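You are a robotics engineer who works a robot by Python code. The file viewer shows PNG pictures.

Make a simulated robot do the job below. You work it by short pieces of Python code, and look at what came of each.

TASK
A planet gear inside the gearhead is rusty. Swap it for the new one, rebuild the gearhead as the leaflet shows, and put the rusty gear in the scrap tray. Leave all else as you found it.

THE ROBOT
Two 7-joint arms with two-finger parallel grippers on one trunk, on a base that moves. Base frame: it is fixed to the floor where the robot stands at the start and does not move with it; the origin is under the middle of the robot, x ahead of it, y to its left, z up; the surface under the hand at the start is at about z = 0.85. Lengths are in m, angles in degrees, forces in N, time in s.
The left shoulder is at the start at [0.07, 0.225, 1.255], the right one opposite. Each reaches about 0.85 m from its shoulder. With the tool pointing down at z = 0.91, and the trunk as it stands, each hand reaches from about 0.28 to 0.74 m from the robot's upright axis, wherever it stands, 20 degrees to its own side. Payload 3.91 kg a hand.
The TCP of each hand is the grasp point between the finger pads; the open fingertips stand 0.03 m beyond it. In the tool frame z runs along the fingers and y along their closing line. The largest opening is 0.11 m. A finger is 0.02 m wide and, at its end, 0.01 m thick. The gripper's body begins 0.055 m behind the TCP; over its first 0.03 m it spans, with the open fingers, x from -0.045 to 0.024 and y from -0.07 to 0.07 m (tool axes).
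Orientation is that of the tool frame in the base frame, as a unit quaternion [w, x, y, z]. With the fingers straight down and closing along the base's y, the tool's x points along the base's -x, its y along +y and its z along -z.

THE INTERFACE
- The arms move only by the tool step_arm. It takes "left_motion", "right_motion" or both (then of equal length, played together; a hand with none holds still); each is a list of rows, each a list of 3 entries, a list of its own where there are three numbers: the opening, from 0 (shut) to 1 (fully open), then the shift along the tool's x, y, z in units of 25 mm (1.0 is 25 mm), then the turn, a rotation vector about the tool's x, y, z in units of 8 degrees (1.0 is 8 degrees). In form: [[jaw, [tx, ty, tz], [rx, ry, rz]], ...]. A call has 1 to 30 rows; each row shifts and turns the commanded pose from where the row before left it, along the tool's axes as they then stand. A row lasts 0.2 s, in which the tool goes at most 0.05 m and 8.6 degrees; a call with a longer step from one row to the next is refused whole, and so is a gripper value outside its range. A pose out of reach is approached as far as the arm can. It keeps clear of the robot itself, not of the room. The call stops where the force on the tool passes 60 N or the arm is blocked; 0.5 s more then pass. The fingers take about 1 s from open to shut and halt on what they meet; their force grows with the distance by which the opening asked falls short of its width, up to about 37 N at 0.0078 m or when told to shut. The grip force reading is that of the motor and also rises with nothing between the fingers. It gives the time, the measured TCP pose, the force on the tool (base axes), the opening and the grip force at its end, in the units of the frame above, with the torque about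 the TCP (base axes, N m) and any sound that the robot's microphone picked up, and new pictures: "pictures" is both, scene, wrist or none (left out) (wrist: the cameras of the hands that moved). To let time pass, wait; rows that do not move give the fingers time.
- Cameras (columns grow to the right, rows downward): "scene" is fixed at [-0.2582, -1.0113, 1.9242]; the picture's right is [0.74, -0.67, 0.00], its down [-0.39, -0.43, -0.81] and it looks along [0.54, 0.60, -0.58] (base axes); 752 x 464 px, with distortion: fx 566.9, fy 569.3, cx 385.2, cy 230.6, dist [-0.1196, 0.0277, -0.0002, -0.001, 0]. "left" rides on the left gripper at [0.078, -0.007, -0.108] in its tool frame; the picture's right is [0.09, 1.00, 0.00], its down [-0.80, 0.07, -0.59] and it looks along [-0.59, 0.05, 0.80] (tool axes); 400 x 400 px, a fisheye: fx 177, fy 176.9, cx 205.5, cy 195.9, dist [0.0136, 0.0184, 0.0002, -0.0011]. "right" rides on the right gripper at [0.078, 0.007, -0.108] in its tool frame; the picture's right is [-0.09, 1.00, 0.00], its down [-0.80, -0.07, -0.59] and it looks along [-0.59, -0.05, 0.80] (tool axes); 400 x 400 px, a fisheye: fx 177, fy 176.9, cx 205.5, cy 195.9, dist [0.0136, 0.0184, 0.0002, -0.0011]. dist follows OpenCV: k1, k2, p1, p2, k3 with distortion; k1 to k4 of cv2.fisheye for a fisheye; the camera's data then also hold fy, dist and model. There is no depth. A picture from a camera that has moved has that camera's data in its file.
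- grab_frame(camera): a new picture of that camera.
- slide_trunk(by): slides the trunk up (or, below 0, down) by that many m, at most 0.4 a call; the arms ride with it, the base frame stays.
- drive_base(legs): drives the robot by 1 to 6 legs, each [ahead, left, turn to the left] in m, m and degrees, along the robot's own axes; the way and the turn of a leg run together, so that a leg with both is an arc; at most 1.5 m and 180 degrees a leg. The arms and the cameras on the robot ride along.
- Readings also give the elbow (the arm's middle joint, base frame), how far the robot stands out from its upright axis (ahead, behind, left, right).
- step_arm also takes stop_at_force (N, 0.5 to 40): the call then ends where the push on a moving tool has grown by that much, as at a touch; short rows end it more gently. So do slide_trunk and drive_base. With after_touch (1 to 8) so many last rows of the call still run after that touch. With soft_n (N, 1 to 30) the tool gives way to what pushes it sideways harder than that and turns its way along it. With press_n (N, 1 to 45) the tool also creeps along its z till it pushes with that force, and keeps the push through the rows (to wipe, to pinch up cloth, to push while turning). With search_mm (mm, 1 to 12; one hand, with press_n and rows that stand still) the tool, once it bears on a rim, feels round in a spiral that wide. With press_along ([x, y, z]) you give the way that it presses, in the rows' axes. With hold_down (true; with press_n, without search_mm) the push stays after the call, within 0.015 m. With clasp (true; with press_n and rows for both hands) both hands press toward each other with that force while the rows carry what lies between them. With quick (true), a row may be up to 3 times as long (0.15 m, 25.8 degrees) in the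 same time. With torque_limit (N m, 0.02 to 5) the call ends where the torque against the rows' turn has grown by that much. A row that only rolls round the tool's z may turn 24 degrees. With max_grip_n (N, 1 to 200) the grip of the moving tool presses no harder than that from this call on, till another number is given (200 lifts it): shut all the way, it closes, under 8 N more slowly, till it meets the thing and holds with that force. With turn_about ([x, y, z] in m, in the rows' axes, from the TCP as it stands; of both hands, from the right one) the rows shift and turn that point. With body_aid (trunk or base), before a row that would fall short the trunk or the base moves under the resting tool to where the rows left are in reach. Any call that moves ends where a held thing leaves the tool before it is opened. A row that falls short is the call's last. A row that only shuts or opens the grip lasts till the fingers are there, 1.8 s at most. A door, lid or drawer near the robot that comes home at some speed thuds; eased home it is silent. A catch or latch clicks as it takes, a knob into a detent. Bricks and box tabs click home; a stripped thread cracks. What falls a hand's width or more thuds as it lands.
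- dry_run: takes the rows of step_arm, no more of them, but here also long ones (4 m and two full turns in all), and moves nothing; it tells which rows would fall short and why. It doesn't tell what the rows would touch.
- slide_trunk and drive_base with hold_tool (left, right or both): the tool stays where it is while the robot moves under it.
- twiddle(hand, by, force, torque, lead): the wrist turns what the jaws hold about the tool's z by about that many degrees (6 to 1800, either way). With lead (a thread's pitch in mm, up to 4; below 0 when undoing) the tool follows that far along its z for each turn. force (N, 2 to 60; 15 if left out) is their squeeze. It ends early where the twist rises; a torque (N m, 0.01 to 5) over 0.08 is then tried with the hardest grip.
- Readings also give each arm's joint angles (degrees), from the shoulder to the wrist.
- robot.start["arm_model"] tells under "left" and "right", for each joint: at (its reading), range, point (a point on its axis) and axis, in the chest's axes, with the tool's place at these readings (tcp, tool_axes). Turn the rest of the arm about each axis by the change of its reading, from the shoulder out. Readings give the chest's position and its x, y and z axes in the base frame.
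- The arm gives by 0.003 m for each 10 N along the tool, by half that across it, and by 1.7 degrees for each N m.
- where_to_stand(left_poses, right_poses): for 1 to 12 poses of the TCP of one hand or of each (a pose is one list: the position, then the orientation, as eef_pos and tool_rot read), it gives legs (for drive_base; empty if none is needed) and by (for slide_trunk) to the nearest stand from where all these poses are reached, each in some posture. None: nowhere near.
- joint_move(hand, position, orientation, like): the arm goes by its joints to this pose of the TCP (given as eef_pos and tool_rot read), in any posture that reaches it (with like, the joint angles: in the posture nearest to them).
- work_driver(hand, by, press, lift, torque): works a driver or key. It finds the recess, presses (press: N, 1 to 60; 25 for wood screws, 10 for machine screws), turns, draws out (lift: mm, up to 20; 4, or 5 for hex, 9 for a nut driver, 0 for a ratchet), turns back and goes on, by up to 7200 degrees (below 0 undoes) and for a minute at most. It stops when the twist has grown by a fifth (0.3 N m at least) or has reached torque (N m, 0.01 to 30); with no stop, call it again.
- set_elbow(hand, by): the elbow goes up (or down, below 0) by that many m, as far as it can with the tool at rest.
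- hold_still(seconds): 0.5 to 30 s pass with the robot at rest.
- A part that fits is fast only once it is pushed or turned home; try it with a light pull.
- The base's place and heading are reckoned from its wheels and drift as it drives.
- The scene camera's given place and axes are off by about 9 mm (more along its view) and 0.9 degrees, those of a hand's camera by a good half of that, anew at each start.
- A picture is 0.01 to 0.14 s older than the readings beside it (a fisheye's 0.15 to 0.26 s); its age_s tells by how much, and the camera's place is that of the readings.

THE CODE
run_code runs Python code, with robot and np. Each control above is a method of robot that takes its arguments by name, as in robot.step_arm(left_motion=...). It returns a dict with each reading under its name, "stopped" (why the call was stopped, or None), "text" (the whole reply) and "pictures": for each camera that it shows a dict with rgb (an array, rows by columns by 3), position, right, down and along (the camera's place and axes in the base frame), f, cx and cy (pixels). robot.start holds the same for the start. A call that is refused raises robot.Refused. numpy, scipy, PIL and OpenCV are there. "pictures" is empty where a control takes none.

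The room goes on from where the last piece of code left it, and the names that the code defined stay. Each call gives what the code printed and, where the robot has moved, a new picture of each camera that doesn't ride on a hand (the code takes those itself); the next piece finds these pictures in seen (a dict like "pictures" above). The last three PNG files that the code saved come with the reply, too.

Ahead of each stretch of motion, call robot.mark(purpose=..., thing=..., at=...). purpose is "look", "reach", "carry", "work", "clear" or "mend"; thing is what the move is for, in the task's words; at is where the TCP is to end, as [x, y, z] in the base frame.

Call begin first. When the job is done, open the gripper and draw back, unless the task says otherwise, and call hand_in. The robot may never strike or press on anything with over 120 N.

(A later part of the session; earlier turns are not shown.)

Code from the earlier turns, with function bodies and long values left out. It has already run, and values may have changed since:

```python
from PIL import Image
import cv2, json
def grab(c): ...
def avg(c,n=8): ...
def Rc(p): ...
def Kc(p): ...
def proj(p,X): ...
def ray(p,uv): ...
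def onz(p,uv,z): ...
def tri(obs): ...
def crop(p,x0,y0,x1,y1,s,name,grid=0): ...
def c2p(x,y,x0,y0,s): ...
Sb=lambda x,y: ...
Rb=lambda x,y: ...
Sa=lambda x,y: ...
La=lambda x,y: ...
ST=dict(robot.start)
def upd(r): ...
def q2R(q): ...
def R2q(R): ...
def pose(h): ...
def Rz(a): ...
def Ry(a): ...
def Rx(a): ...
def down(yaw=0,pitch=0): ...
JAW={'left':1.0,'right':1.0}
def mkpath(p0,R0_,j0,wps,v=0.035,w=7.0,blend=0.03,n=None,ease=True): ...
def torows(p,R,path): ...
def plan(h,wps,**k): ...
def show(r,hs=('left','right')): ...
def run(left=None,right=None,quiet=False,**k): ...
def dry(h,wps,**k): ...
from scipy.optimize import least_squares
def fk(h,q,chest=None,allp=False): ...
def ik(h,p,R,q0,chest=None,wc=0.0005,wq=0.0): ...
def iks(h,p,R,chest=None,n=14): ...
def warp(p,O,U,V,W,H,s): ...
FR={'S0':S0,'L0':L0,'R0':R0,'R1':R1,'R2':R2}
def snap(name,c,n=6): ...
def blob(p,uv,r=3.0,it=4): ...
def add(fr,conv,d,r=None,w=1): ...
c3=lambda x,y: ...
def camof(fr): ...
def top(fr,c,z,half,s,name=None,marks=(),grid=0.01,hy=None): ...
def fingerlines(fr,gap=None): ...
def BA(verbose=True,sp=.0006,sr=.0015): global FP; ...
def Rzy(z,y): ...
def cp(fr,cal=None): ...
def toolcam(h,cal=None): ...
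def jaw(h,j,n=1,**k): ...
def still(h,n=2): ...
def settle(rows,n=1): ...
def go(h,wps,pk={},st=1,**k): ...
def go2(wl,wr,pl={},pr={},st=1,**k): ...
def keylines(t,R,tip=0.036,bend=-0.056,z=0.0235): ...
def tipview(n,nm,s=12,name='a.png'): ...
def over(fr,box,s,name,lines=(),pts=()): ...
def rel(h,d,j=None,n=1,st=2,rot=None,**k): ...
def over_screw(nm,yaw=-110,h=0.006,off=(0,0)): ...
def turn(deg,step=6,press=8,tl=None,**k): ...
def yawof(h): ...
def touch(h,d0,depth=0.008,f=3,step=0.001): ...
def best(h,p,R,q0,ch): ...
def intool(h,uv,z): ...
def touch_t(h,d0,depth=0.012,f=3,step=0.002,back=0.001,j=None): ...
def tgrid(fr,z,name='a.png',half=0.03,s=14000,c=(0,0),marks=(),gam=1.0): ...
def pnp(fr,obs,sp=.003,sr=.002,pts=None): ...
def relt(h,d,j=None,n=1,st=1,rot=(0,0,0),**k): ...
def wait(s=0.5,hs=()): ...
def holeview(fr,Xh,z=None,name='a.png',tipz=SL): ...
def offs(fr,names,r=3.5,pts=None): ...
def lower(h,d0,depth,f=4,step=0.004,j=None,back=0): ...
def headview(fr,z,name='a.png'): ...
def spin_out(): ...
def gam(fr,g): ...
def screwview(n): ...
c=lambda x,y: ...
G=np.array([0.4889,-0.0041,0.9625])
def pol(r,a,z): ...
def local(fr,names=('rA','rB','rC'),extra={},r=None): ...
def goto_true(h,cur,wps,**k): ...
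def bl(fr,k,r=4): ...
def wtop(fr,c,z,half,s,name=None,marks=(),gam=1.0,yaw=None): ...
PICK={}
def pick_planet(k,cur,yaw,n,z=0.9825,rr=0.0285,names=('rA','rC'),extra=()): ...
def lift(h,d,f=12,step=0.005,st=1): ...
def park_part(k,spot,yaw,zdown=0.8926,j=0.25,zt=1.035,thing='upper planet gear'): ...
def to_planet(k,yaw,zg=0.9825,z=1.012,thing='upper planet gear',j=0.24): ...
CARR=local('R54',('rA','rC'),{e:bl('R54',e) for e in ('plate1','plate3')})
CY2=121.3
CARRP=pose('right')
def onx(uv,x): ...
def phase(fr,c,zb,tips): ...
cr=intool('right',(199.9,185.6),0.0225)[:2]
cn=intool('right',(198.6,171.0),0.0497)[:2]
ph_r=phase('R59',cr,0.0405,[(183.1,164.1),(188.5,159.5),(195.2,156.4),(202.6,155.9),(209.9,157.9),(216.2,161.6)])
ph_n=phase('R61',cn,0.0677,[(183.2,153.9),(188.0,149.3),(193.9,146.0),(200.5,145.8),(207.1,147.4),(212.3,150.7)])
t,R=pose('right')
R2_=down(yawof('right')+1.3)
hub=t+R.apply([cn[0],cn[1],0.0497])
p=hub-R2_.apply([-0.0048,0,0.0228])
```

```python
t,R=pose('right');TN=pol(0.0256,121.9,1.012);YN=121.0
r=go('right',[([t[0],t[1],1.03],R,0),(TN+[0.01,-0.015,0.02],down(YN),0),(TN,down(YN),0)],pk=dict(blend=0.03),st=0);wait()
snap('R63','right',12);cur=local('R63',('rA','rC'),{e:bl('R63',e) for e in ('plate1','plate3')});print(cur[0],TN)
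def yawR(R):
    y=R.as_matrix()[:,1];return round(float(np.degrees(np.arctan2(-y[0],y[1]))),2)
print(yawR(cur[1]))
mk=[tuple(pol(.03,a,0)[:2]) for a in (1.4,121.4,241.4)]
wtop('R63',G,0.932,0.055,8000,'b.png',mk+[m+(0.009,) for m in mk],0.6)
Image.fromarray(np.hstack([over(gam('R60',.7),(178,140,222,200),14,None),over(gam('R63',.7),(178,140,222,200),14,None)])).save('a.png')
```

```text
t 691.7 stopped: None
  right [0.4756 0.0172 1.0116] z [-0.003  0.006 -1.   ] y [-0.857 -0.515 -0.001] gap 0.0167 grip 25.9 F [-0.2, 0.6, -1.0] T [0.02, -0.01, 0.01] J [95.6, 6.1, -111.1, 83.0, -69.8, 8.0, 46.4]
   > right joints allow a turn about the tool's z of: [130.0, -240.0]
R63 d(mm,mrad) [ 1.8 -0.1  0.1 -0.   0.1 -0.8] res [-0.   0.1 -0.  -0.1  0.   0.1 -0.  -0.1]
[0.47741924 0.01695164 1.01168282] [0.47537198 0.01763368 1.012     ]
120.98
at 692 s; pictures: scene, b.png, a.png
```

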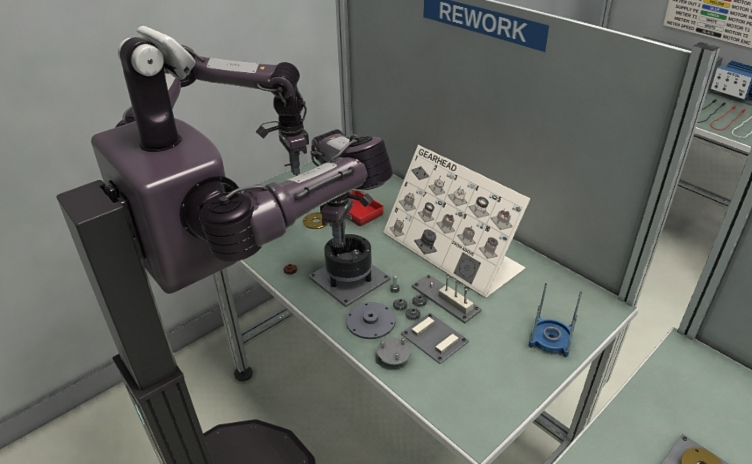

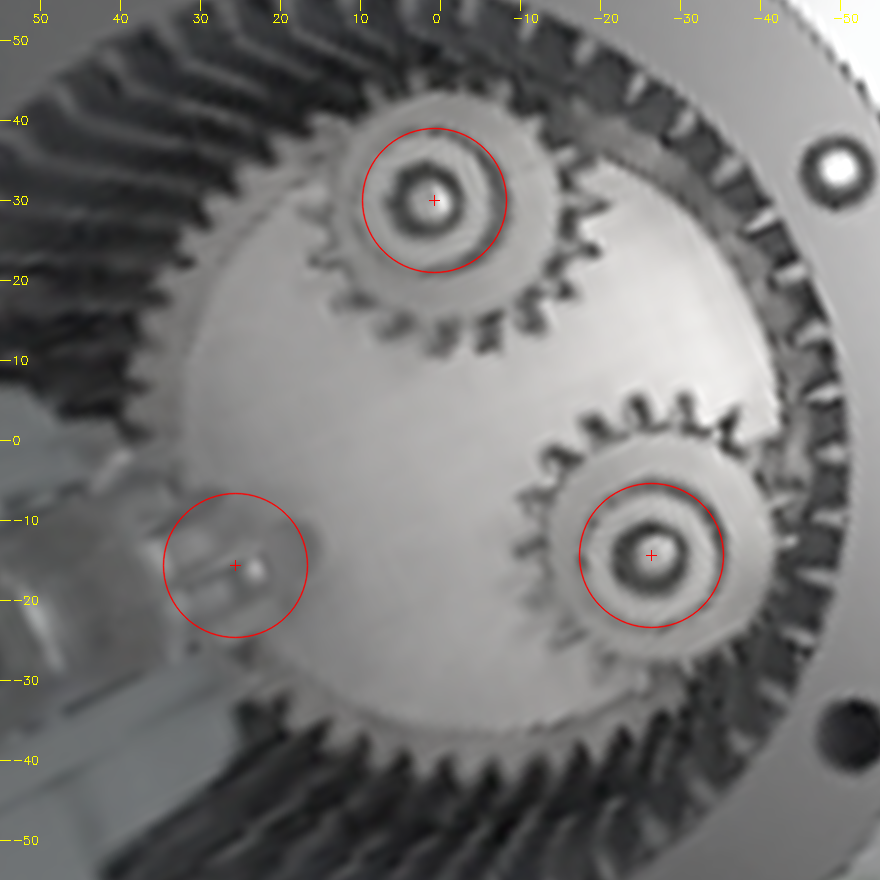

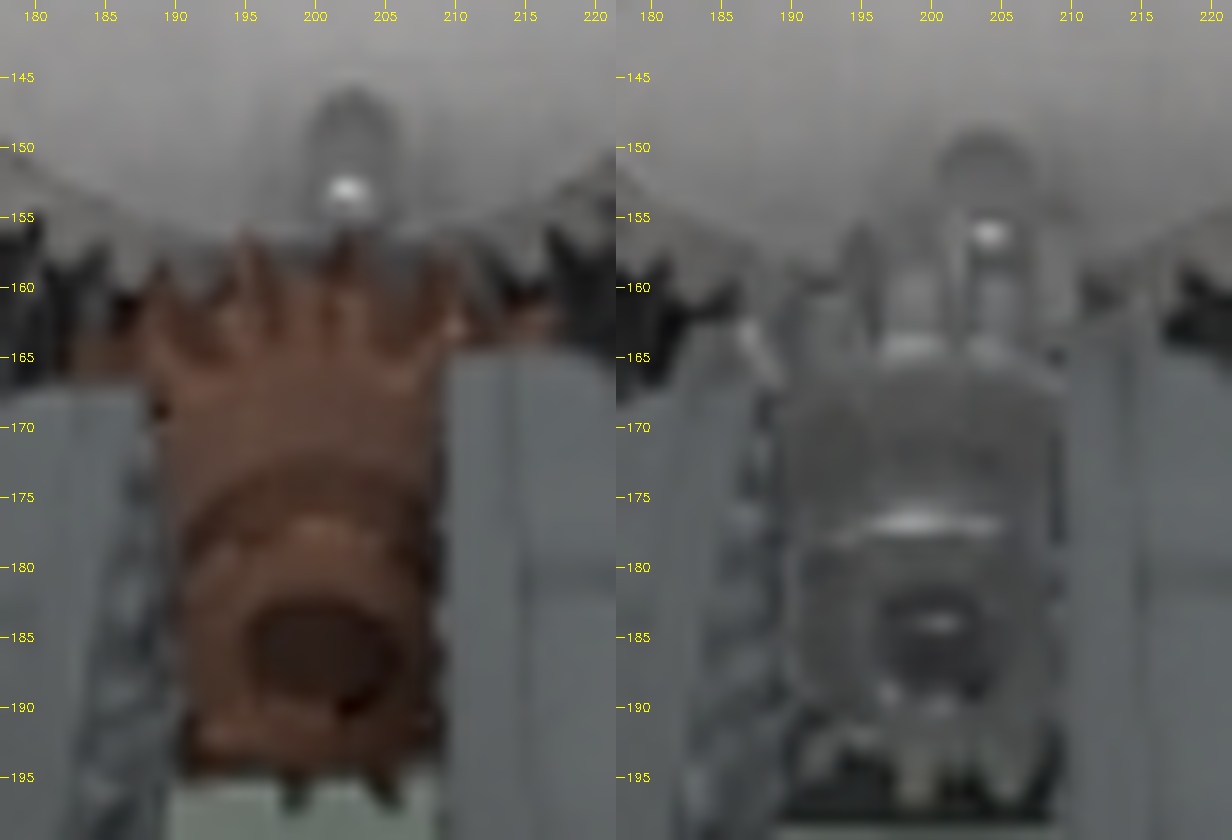

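```python
def insert(cur,p,R,zend,f=6,step=0.004,h='right',first=0.002):
    p=np.array(p,float);z0=cur[0][2]-first;n=int(np.ceil((z0-zend)/step))
    path=[(np.r_[p[:2],z],R,JAW[h]) for z in np.linspace(z0,zend,n+1)]
    return run(**{h:settle(torows(cur[0],cur[1],path),1)},stop_at_force=f)
r=insert(cur,TN,down(YN),0.952)
wait();snap('R64','right',12);cur=local('R64',('rA','rC'),{e:bl('R64',e) for e in ('plate1',)});print(cur[0],yawR(cur[1]))
Image.fromarray(np.hstack([over(gam('R59',.7),(150,120,250,230),7,None),over(gam('R64',.7),(150,120,250,230),7,None)])).save('a.png')
```

```text
t 695.4 stopped: stopped in row 13 (right hand): the force on the tool changed by as much as was asked; the commanded pose now lies on the row's line, as far along as the tool got
  right [0.4758 0.0178 0.9743] z [ 0.004 -0.    -1.   ] y [-0.858 -0.514 -0.004] gap 0.0163 grip 24.7 F [2.0, -0.1, -1.2] T [0.0, -0.03, -0.06] J [90.4, 4.1, -114.0, 79.0, -66.3, 4.3, 44.9]
   > right joints allow a turn about the tool's z of: [130.0, -240.0]
   > stopped in row 13 (right hand): the force on the tool changed by as much as was asked; the commanded pose now lies on the row's line, as far along as the tool got
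R64 d(mm,mrad) [ 1.3 -0.1 -0.4 -0.6  0.3 -0. ] res [-0.1  0.1  0.  -0.   0.2 -0.1]
[0.47697079 0.01781951 0.9739674 ] 120.77
at 696 s; pictures: scene, a.png
```

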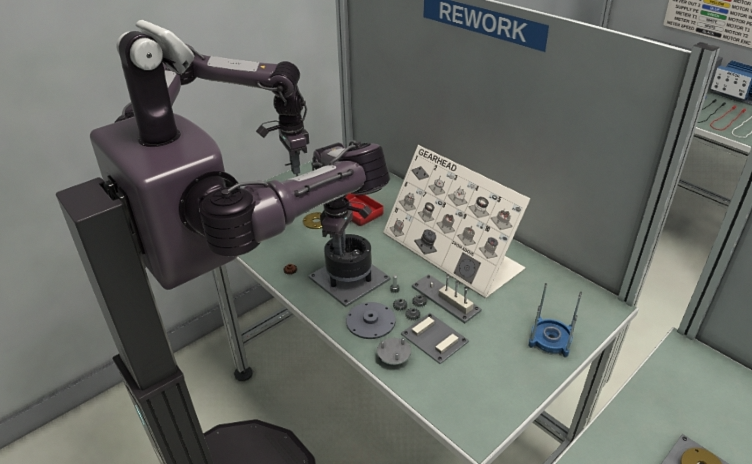

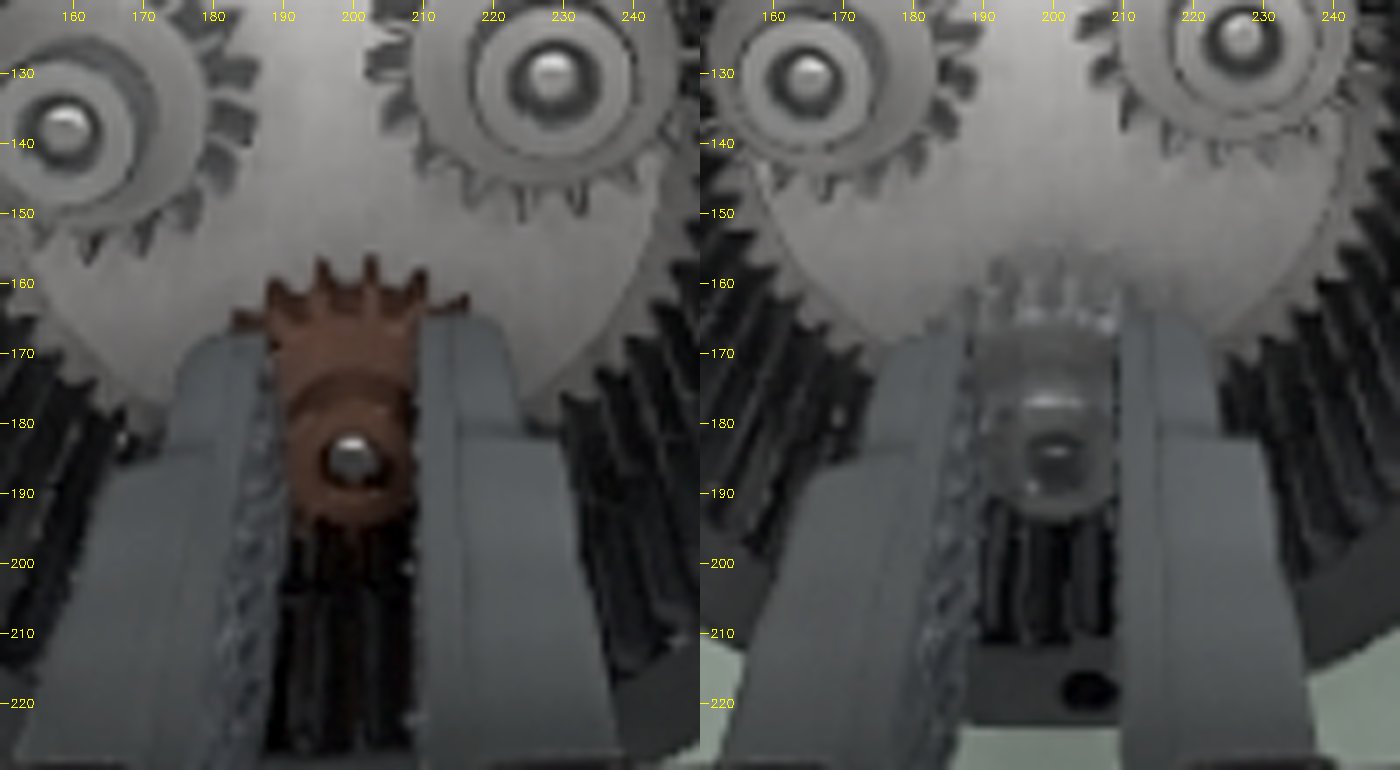

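```python
def enh(fr,box,s):
    im=over(fr,box,s,None);x0,y0,x1,y1=box;g=FR[fr]['rgb'][y0:y1,x0:x1].astype(float);lo,hi=np.percentile(g,3),np.percentile(g,99)
    q=dict(FR[fr]);q['rgb']=((FR[fr]['rgb']-lo)/(hi-lo)*255).clip(0,255).astype(np.uint8);FR[fr+'e']=q
    return over(fr+'e',box,s,None)
b=(180,150,220,200)
Image.fromarray(np.hstack([enh('R59',b,13),enh('R63',b,13),enh('R64',b,13)])).save('a.png')
wtop('R64',G,0.932,0.055,8000,'b.png',mk+[m+(0.009,) for m in mk],0.6)
r=robot.dry_run(right_motion=[[0,[0,0,0],[0,0,0]]]);print(ST['right_ft_force'],ST.get('right_mean force'))
```

```text
[1.3, 0.1, -0.6] [1.1, 0.29, -0.92]
at 696 s; pictures: scene, a.png, b.png
```

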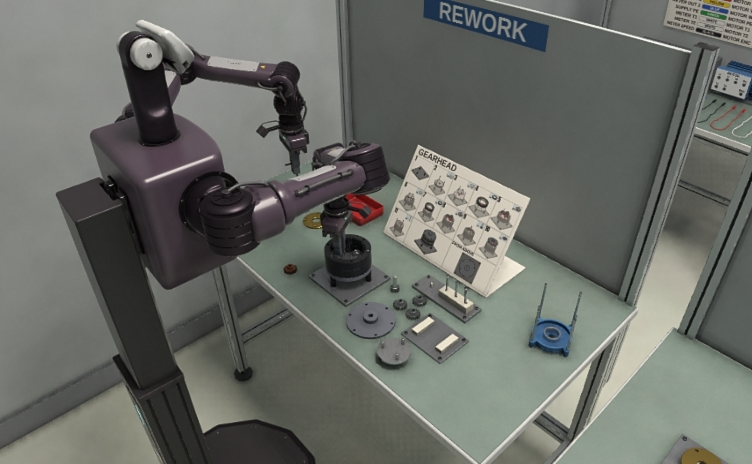

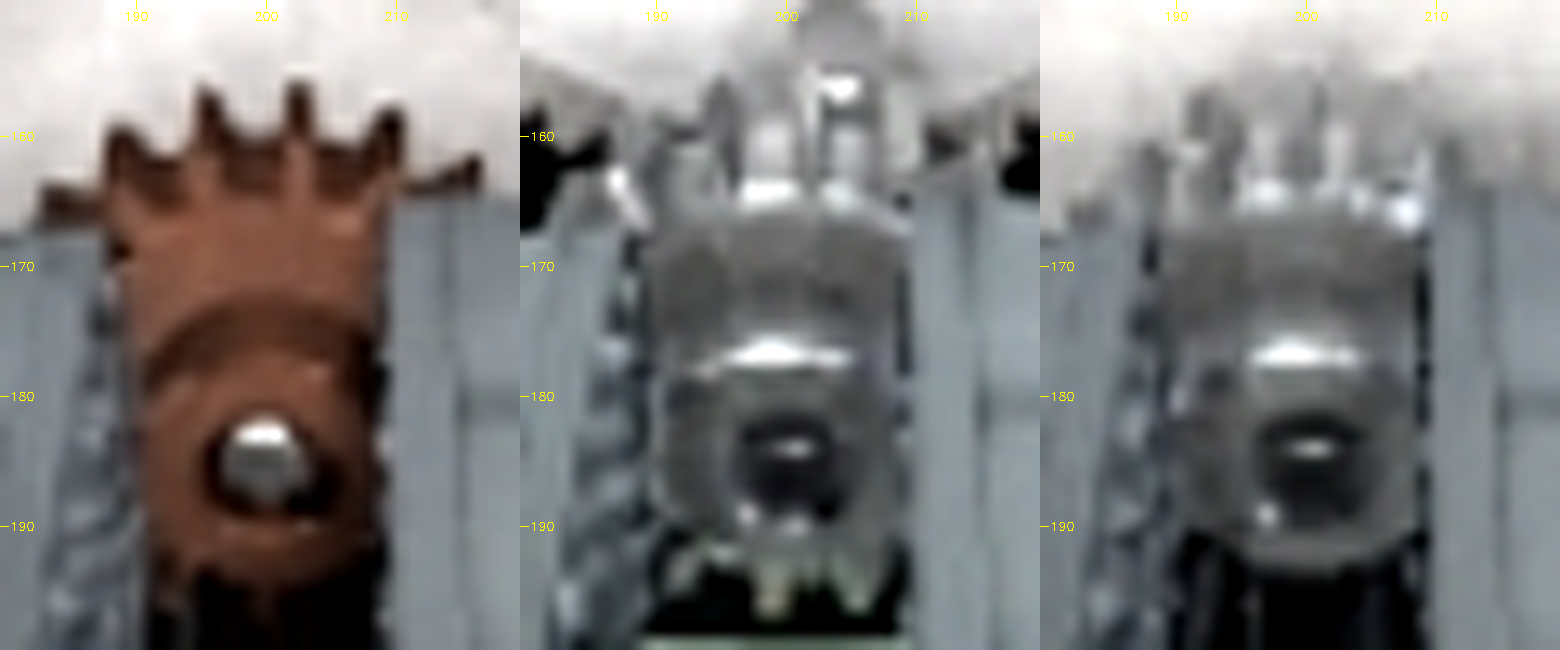

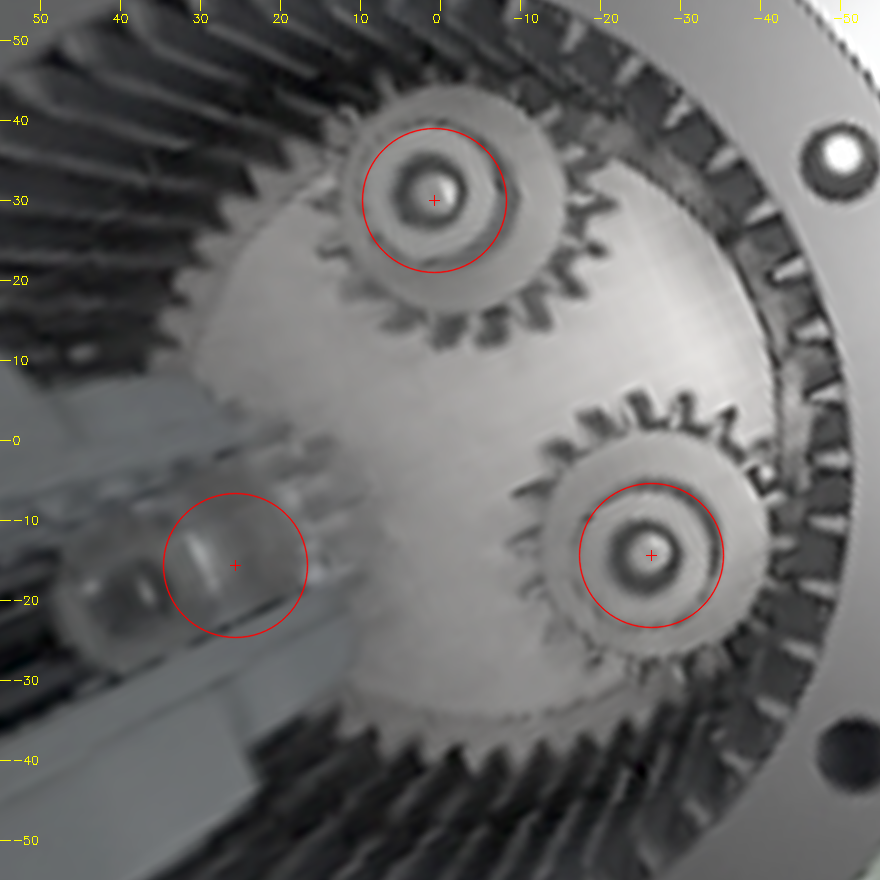

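```python
d=TN-cur[0];d[2]=0.0005;d[:2]*=1.15
r=rel('right',d,st=2,quiet=True);print(r['right_ft_force'],r['right_wrist_torque'])
snap('R65','right',8);cur=local('R65',('rA','rC'),{e:bl('R65',e) for e in ('plate1',)});print(cur[0],TN,yawR(cur[1]))
if np.linalg.norm((cur[0]-TN)[:2])<0.0007:
    r=lower('right',[0,0,0.001],0.022,f=8,step=0.002)
    wait();snap('R66','right',12);cur=local('R66',('rA','rC'),{e:bl('R66',e) for e in ('plate1',)});print(cur[0],yawR(cur[1]))
    Image.fromarray(np.hstack([enh('R59',b,13),enh('R65',b,13),enh('R66',b,13)])).save('a.png')
```

```text
[4.9, 0.4, -1.4] [0.03, -0.23, -0.12]
R65 d(mm,mrad) [ 1.1 -0.1 -0.4 -0.2  0.5 -1.3] res [-0.1  0.2 -0.1 -0.3  0.1  0. ]
[0.47639728 0.01783417 0.9740162 ] [0.47537198 0.01763368 1.012     ] 120.69
at 697 s; pictures: scene
```

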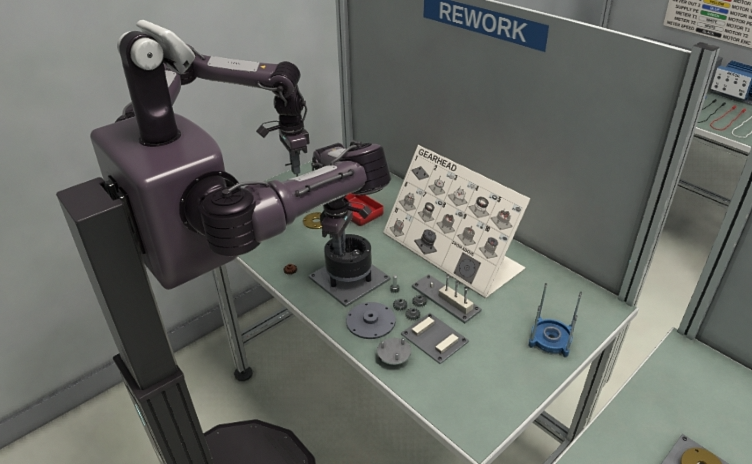

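```python
GA=[-0.0051,0,0.03]
r=run(right=[[0,[0,0,0],[0,0,2.2/8]]]*2+still('right',2),turn_about=GA);print(ST['right_mean force'])
snap('R66','right',8);cur=local('R66',('rA','rC'),{e:bl('R66',e) for e in ('plate1',)});print(cur[0],yawR(cur[1]))
print('gear axis',cur[0]+cur[1].apply(GA),'old',PICK['rust'][0]+PICK['rust'][1].apply([-0.00575,0,0.03]))
```

```text
t 697.4 stopped: None
  right [0.4743 0.0163 0.9744] z [ 0.006 -0.001 -1.   ] y [-0.895 -0.446 -0.005] gap 0.0163 grip 24.7 F [2.6, 2.1, -0.7] T [0.03, -0.06, -0.05] J [89.9, 4.7, -113.0, 79.8, -67.2, 3.2, 49.4]
   > left_mean force: [-0.05, 0.03, -0.06]
   > right_mean force: [3.92, 1.49, -1.26]
   > right joints allow a turn about the tool's z of: [130.0, -240.0]
[3.92, 1.49, -1.26]
R66 d(mm,mrad) [ 0.7  1.   0.7 -0.4 -1.  -0.1] res [ 0.1  0.3 -0.  -0.1 -0.2 -0.3]
[0.47495682 0.01734388 0.97514887] 116.49
gear axis [0.47289718 0.02185259 0.94512489] old [0.47268502 0.02202525 0.92513516]
at 697 s; pictures: scene
```

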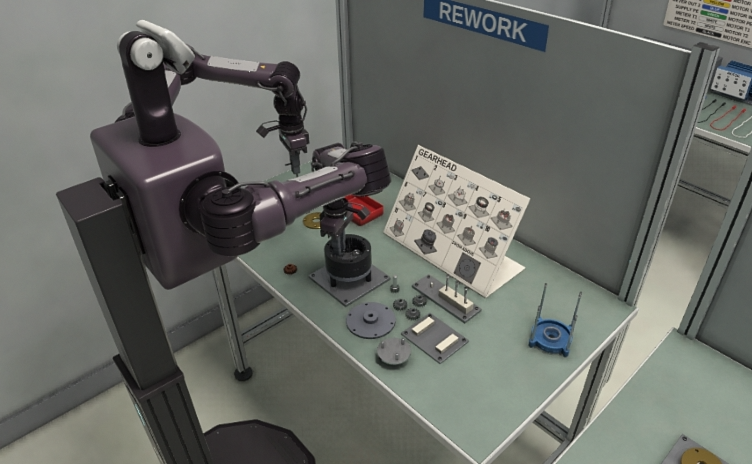

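```python
r=lower('right',[0,0,0.001],0.023,f=8,step=0.002)
wait();print(ST['right_mean force']);snap('R67','right',12);cur=local('R67',('rA','rC'),{e:bl('R67',e) for e in ('plate1',)});print(cur[0],yawR(cur[1]))
Image.fromarray(np.hstack([enh('R59',b,13),enh('R66',b,13),enh('R67',b,13)])).save('a.png')
```

```text
t 700.7 stopped: stopped in row 13 (right hand): the force on the tool changed by as much as was asked; the commanded pose now lies on the row's line, as far along as the tool got
  right [0.4732 0.0174 0.9566] z [ 0.004 -0.    -1.   ] y [-0.895 -0.446 -0.004] gap 0.0163 grip 24.6 F [1.0, 0.6, -0.9] T [0.02, -0.04, -0.01] J [87.6, 3.9, -114.0, 77.3, -65.6, 2.4, 48.1]
   > right joints allow a turn about the tool's z of: [130.0, -240.0]
   > stopped in row 13 (right hand): the force on the tool changed by as much as was asked; the commanded pose now lies on the row's line, as far along as the tool got
[2.29, 0.25, -0.41]
R67 d(mm,mrad) [ 2.1  0.2 -1.1 -1.1  0.4 -0.8] res [-0.1  0.3 -0.  -0.2  0.2 -0.3]
[0.47517614 0.01756219 0.95545457] 116.36
at 701 s; pictures: scene, a.png
```

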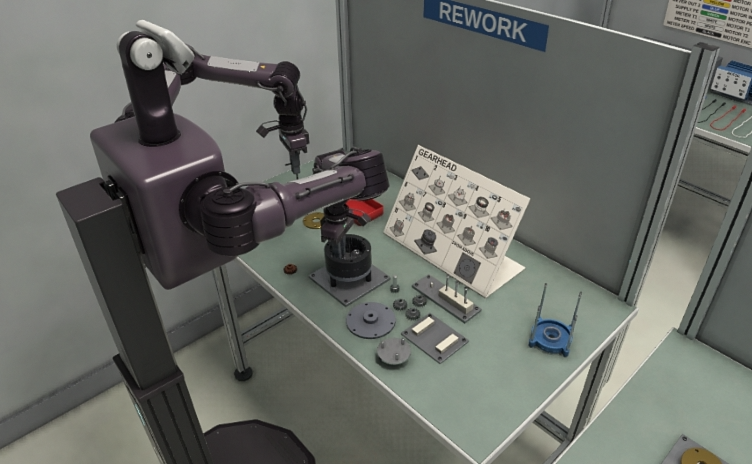

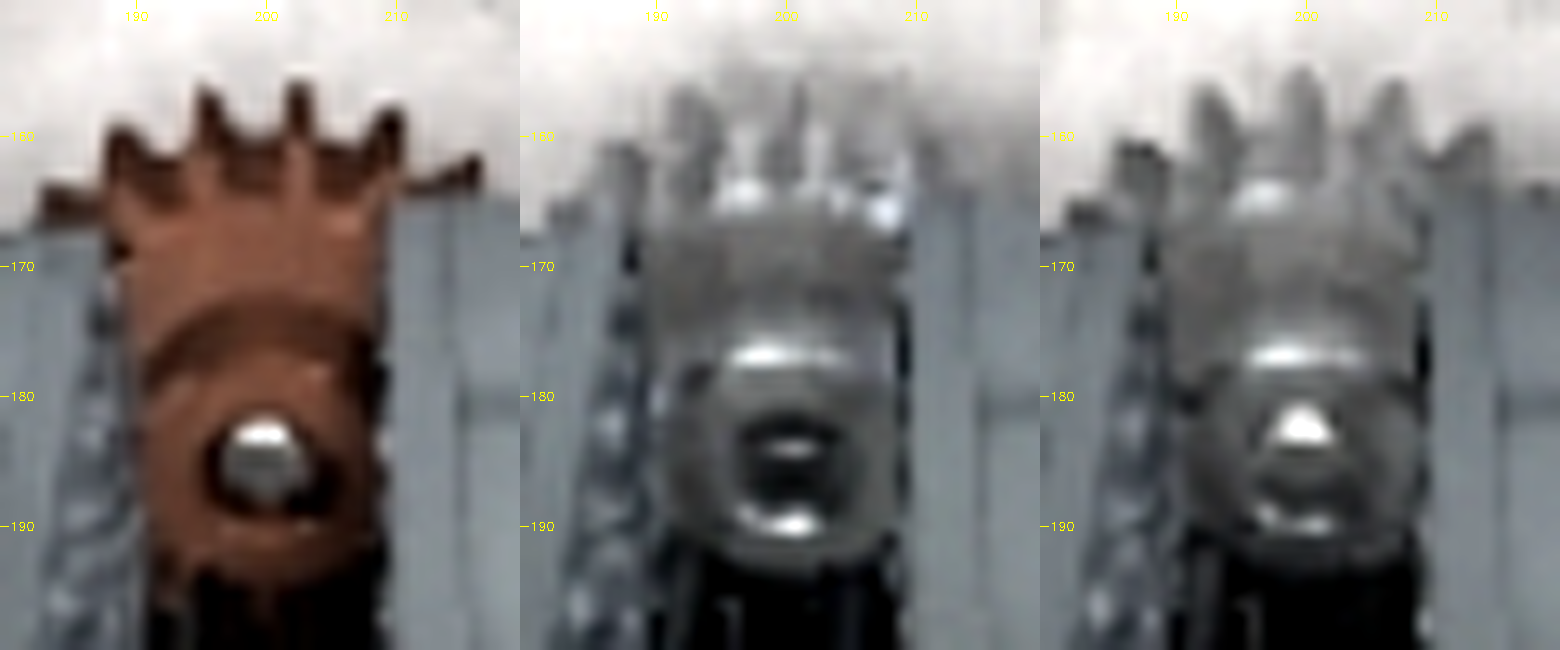

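```python
t,R=pose('right')
robot.mark(purpose='clear',thing='new planet gear',at=[t[0],t[1],1.0])
r=jaw('right',0.19,quiet=True)
r=go('right',[(t+[0.001,-0.001,0.045],down(119),0.19)],pk=dict(v=0.015),st=1);wait()
snap('R68','right',12);cur=local('R68',('rA','rC'),{e:bl('R68',e) for e in ('plate1','plate3')});print(cur[0])
Image.fromarray(np.hstack([wtop('R58',G,0.924,0.052,7000,None,[m+(0.02,) for m in mk],0.7),wtop('R68',G,0.924,0.052,7000,None,[m+(0.02,) for m in mk],0.7)])).save('a.png')
```

```text
t 703.7 stopped: None
  right [0.4735 0.0161 1.0005] z [-0.002 -0.003 -1.   ] y [-0.876 -0.482  0.003] gap 0.0211 grip 0.1 F [0.0, -0.2, 0.0] T [-0.04, 0.02, -0.01] J [93.0, 6.1, -110.4, 82.1, -70.5, 5.4, 47.6]
   > right joints allow a turn about the tool's z of: [130.0, -240.0]
R68 d(mm,mrad) [ 1.7 -0.3 -0.6 -0.1  0.4 -0.4] res [-0.   0.2 -0.  -0.2  0.2 -0.1 -0.1  0.1]
[0.4752664  0.01582191 0.99968662]
at 704 s; pictures: scene, a.png
```

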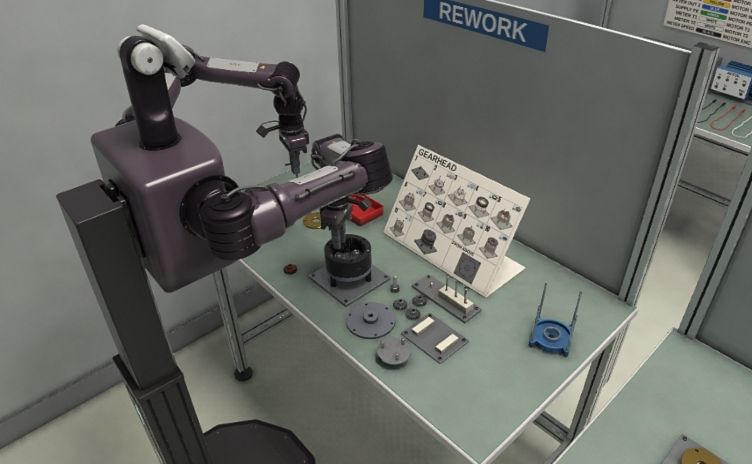

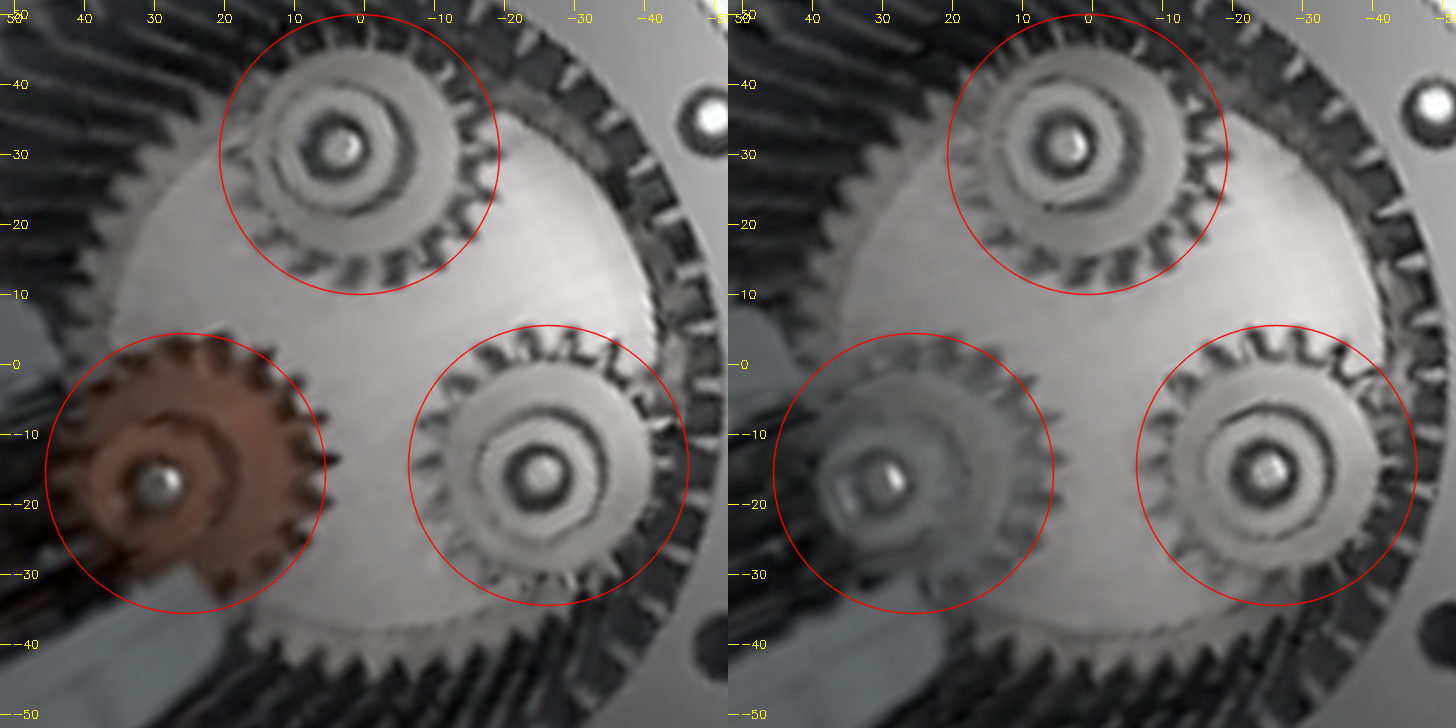

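```python
t,R=pose('right');p=CARRP[0]+[0,0,0.026]
robot.mark(purpose='reach',thing='upper carrier',at=CARRP[0].tolist())
r=go('right',[([t[0],t[1],1.025],R,0.19),([0.43,-0.12,1.02],down(CY2),0.19),([p[0],p[1],0.98],down(CY2),0.17),(p,down(CY2),0.16)],pk=dict(blend=0.03),st=0);wait()
snap('R69','right',10)
def rimfit(fr,z,c0,rad,angs,search=0.003,fixr=False):
    """edge fit of a circle in tool plane z"""
    tc=toolcam(camof(fr));g=FR[fr]['rgb'].astype(np.float32);c=np.array(c0,float)
    for it in range(3):
        rs=np.linspace(rad-search,rad+search,61);P=[]
        for a in np.radians(angs):
            X=np.c_[c[0]+rs*np.cos(a),c[1]+rs*np.sin(a),np.full(len(rs),z)];m=proj(tc,X).astype(np.float32)
            v=cv2.remap(g,m[None,:,0],m[None,:,1],cv2.INTER_CUBIC)[0];d=np.linalg.norm(np.gradient(cv2.GaussianBlur(v,(1,0),0,sigmaY=3) if False else v,axis=0),axis=1)
            d=np.convolve(d,np.hanning(11),'same');P.append(X[np.argmax(d[3:-3])+3,:2])
        P=np.array(P)
        s=least_squares(lambda x:(np.linalg.norm(P-x[:2],axis=1)-(rad if fixr else x[2]))*1000,np.r_[c,rad],loss='cauchy',f_scale=0.3,x_scale=.001)
        c=s.x[:2]
    return s.x,np.median(np.abs(s.fun))
A_=np.arange(-120,121,4)
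for fr in ('R55','R56','R57'): print(fr,rimfit(fr,0.030,(0.0293,0),0.0415,A_))
z=0.030+pose('right')[0][2]-CARRP[0][2];print(z,rimfit('R69',z,(0.0293,0),0.0415,A_))
tgrid('R69',z,'a.png',half=0.05,s=9000,c=(0.03,0),marks=[(0.0293,0,0.0415),(0.0443,0.026,0.004),(0.0443,-0.026,0.004)],gam=.8);
```

```text
t 708.1 stopped: None
  right [ 0.3694 -0.2864  0.9332] z [-0.001  0.007 -1.   ] y [-0.852 -0.524 -0.003] gap 0.0184 grip 0.1 F [-0.3, -0.7, 0.1] T [0.0, -0.01, -0.03] J [91.4, 63.3, -124.4, 114.0, -58.5, -12.0, 15.5]
   > right joints allow a turn about the tool's z of: [160.0, -190.0]
R55 (array([0.02916244, 0.00028933, 0.04166396]), np.float64(0.17145670600723223))
R56 (array([0.02949034, 0.0003395 , 0.04133017]), np.float64(0.07555755067413517))
R57 (array([0.03060139, 0.00025817, 0.04068229]), np.float64(0.09756034651681178))
0.054400000000000004 (array([0.03145185, 0.00086764, 0.0408388 ]), np.float64(0.13178920090197582))
at 709 s; pictures: scene, a.png
```

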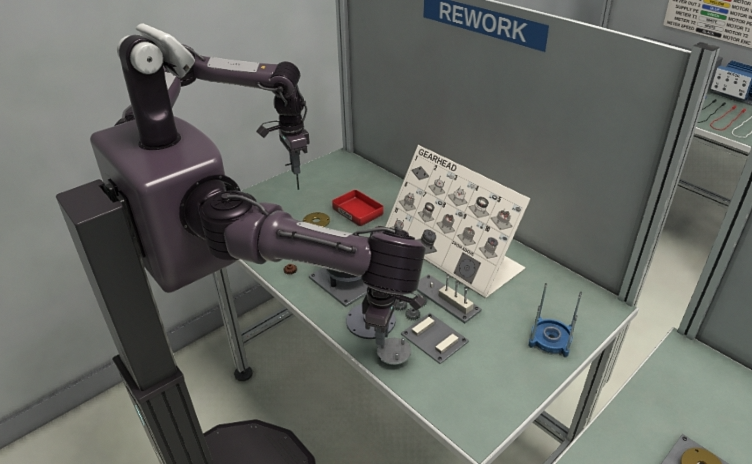

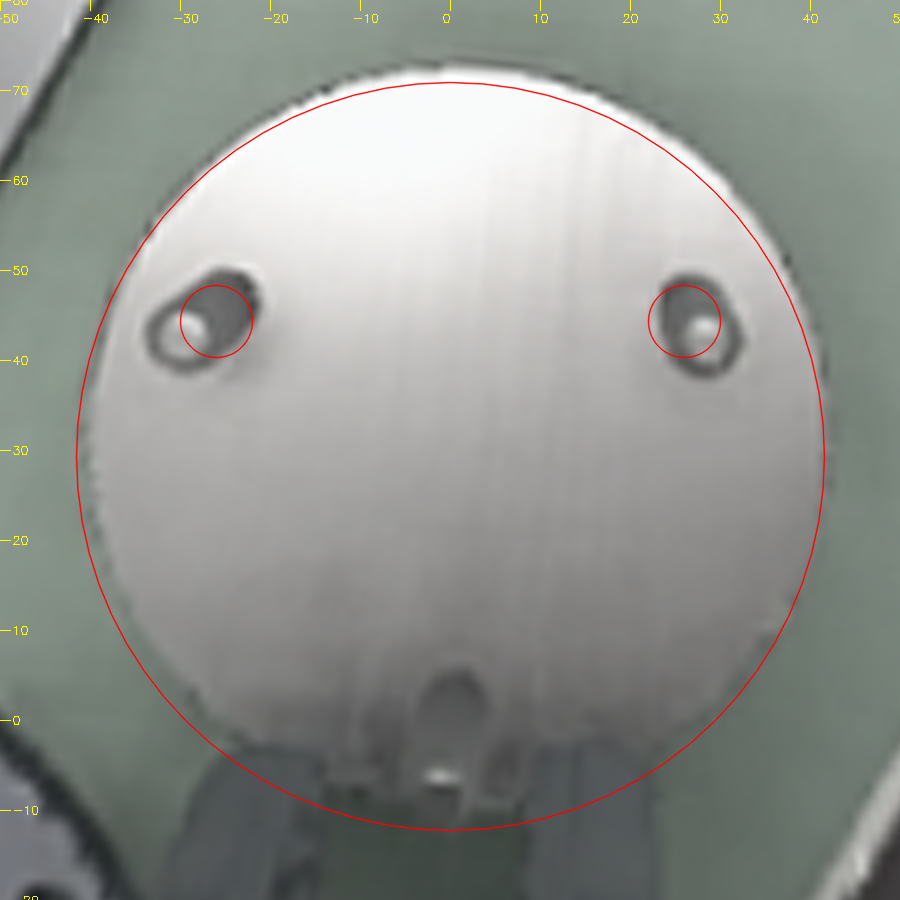

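```python
t,R=pose('right');p=t+R.apply([0.0013,0.0005,0.0567])+[0,0,0.036]
r=go('right',[(p,down(CY2),0.13)],pk=dict(v=0.011),st=0,quiet=True)
r=lower('right',[0,0,0.0015],0.008,f=1.6,step=0.0013)
r=jaw('right',0,max_grip_n=200)
robot.mark(purpose='carry',thing='upper carrier',at=CARR[0].tolist())
r=go('right',[(pose('right')[0]+[0,0,0.03],down(CY2),0)],pk=dict(v=0.015),st=2)
snap('R70','right',10);print(rimfit('R70',0.030,(0.0293,0),0.0415,A_))
Image.fromarray(np.hstack([tgrid(f,0.030,None,half=0.05,s=7500,c=(0.03,0),marks=[(0.0293,0,0.0415),(0.0443,0.026,0.004),(0.0443,-0.026,0.004)],gam=.8) for f in ('R55','R70')])).save('a.png')
```

```text
t 711.6 stopped: stopped in row 7 (right hand): the force on the tool changed by as much as was asked; the commanded pose now lies on the row's line, as far along as the tool got
  right [ 0.3718 -0.2866  0.9072] z [ 0.002  0.003 -1.   ] y [-0.858 -0.514 -0.003] gap 0.0143 grip 0.0 F [-0.1, 0.0, 0.0] T [0.0, -0.04, -0.02] J [89.0, 61.9, -124.7, 111.9, -56.2, -13.1, 15.1]
   > right joints allow a turn about the tool's z of: [160.0, -190.0]
   > stopped in row 7 (right hand): the force on the tool changed by as much as was asked; the commanded pose now lies on the row's line, as far along as the tool got
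t 712.4 stopped: None
  right [ 0.3695 -0.2865  0.9072] z [-0.002  0.001 -1.   ] y [-0.856 -0.518  0.001] gap 0.0074 grip 37.2 F [-1.2, 0.3, 3.3] T [-0.12, 0.04, -0.01] J [89.0, 61.8, -124.7, 111.9, -56.4, -13.1, 15.2]
   > left_mean force: [-0.14, 0.23, -0.18]
   > right_mean force: [-0.85, 0.25, 1.87]
   > right joints allow a turn about the tool's z of: [160.0, -190.0]
t 713.7 stopped: None
  right [ 0.371  -0.2868  0.9358] z [ 0. -0. -1.] y [-0.856 -0.518  0.   ] gap 0.0073 grip 37.3 F [-1.2, -0.8, -3.3] T [0.1, 0.08, -0.01] J [91.1, 63.7, -123.1, 114.5, -59.9, -12.5, 16.3]
   > left_mean force: [-0.13, -0.61, -0.29]
   > right_mean force: [-0.3, -0.25, -3.23]
   > right joints allow a turn about the tool's z of: [160.0, -190.0]
(array([ 0.0288991 , -0.00049026,  0.04126033]), np.float64(0.13886223499679634))
at 714 s; pictures: scene, a.png
```

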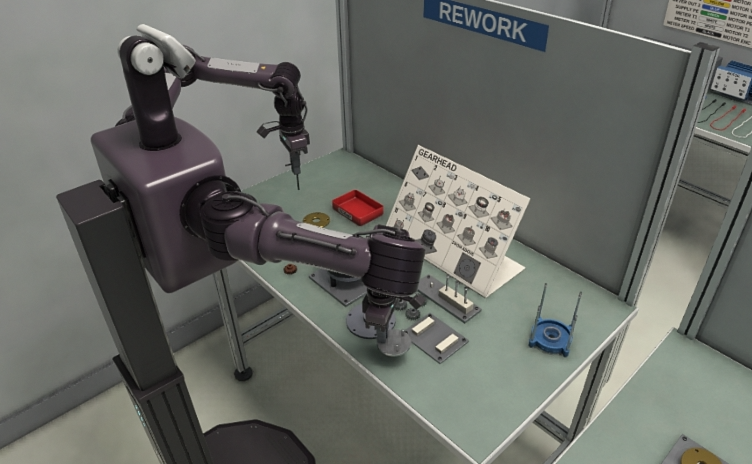

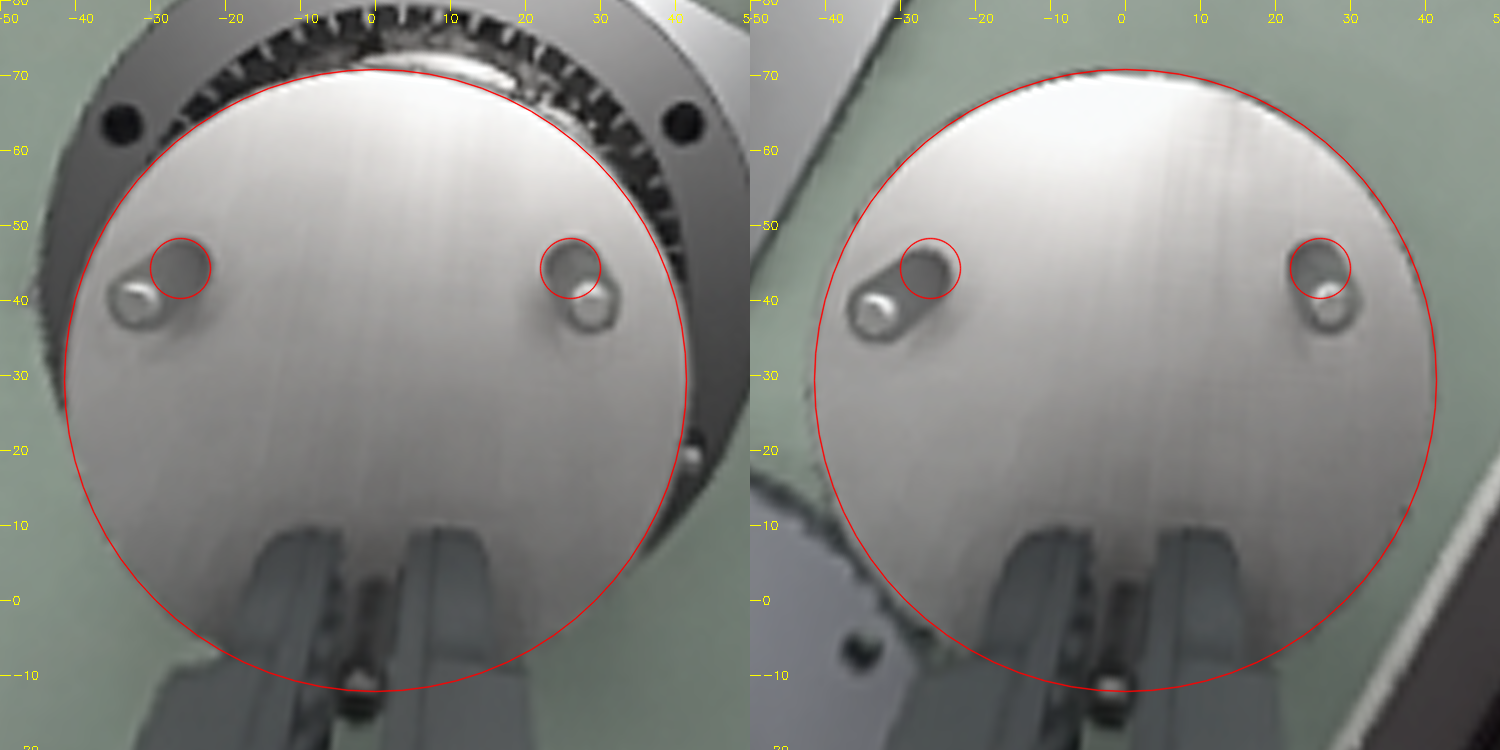

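```python
CC=np.array([0.0288,-0.0005,0.030]);YC=119.6;GCn=G+[0.0003,0.0001,0]
def tcp_for(c,axis,yaw,z):
    p=np.r_[axis[:2],0]-down(yaw).apply([c[0],c[1],0]);p[2]=z;return p
p=tcp_for(CC,GCn,YC,1.005)+[-0.0012,0,0];t,R=pose('right')
r=go('right',[([t[0],t[1]+0.02,1.0],R,0),([0.41,-0.17,1.055],down(YC),0),([p[0],p[1],1.055],down(YC),0),(p,down(YC),0)],pk=dict(v=0.03,blend=0.025),st=0);wait()
def loc_c(fr,names=('rA','rC'),ex=('plate1','plate3')):
    snap(fr,'right',10);return local(fr,names,{e:bl(fr,e) for e in ex})
cur=loc_c('R71');print('axis err',(cur[0]+cur[1].apply(CC)-GCn).round(4),yawR(cur[1]),rimfit('R71',0.030,(0.0293,0),0.0415,A_))
over(gam('R71',.7),(120,70,290,235),5,'a.png');
```

```text
t 717.9 stopped: None
  right [0.471  0.0205 1.0045] z [ 0.003 -0.006 -1.   ] y [-0.868 -0.496  0.   ] gap 0.0073 grip 37.4 F [-0.6, 0.0, -2.8] T [0.12, 0.07, -0.02] J [96.8, 4.3, -114.4, 83.6, -67.1, 8.9, 50.0]
   > right joints allow a turn about the tool's z of: [130.0, -240.0]
R71 d(mm,mrad) [ 2.1 -0.1 -0.9 -0.1  0.8 -1.1] res [-0.1  0.2 -0.1 -0.3  0.2  0.   0.1  0. ]
axis err [-0.0012 -0.0006  0.0114] 119.68 (array([ 0.028518  , -0.00050002,  0.04180929]), np.float64(0.10163223978579272))
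at 718 s; pictures: scene, a.png
```

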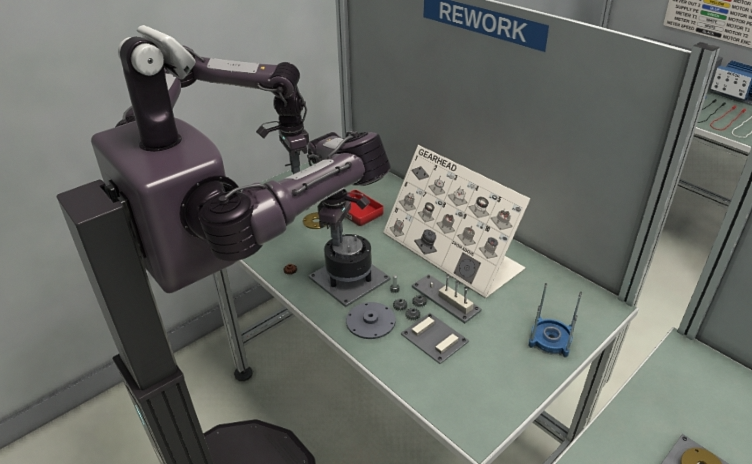

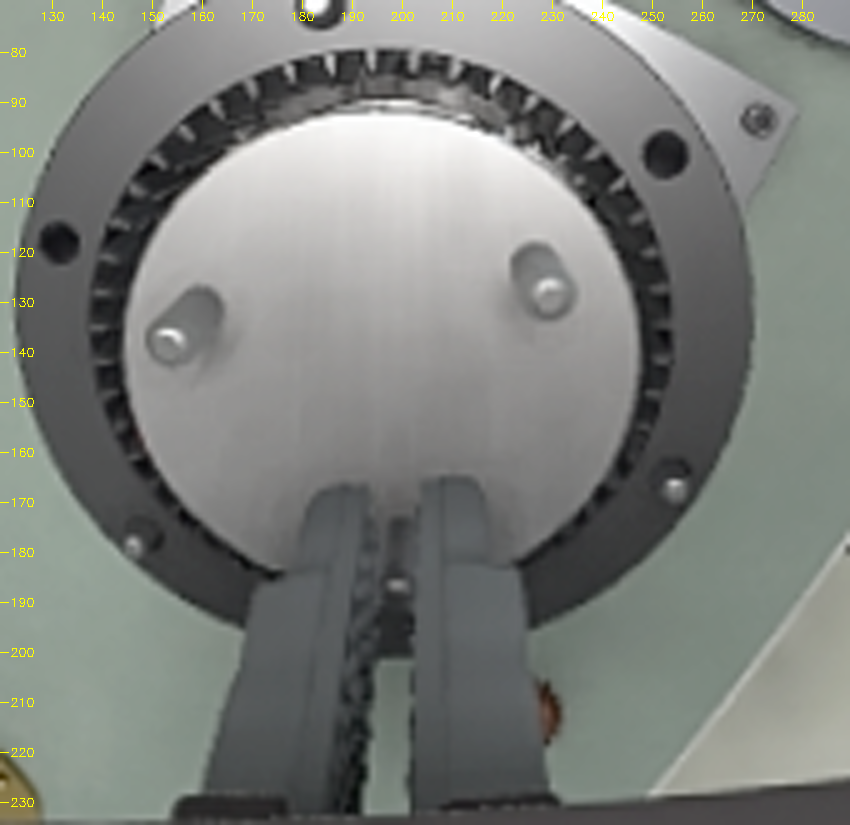

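```python
CS=np.array([0.0286,-0.0005,0.05])
r=go('right',[(pose('right')[0]+[0.0008,0.0007,-0.017],down(YC),0)],pk=dict(v=0.007),st=2,quiet=True)
cur=loc_c('R72',ex=('plate1',));e=cur[0]+cur[1].apply(CS)-GCn;print('axis err',e.round(4),cur[0][2],yawR(cur[1]))
if np.linalg.norm(e[:2])<0.0012:
    r=lower('right',cur[1].inv().apply([-e[0],-e[1],-0.001]),0.02,f=6,step=0.002);wait()
    cur=loc_c('R73',ex=('plate1',));e=cur[0]+cur[1].apply(CS)-GCn;print('axis err',e.round(4),cur[0][2],yawR(cur[1]),ST['right_mean force'],rimfit('R73',0.030,(0.0293,0),0.0415,A_))
    Image.fromarray(np.hstack([wtop(f,G,0.9407,0.052,7000,None,[m+(0.004,) for m in mk]+[(G[0],G[1],0.042)],0.7) for f in ('R54','R73')])).save('a.png')
```

```text
R72 d(mm,mrad) [ 0.1 -0.   0.  -0.3  0.2 -1.2] res [-0.   0.3 -0.1 -0.3  0.1 -0.1]
axis err [-0.0009  0.0011 -0.0257] 0.986843778765789 119.68
at 720 s; pictures: scene
```

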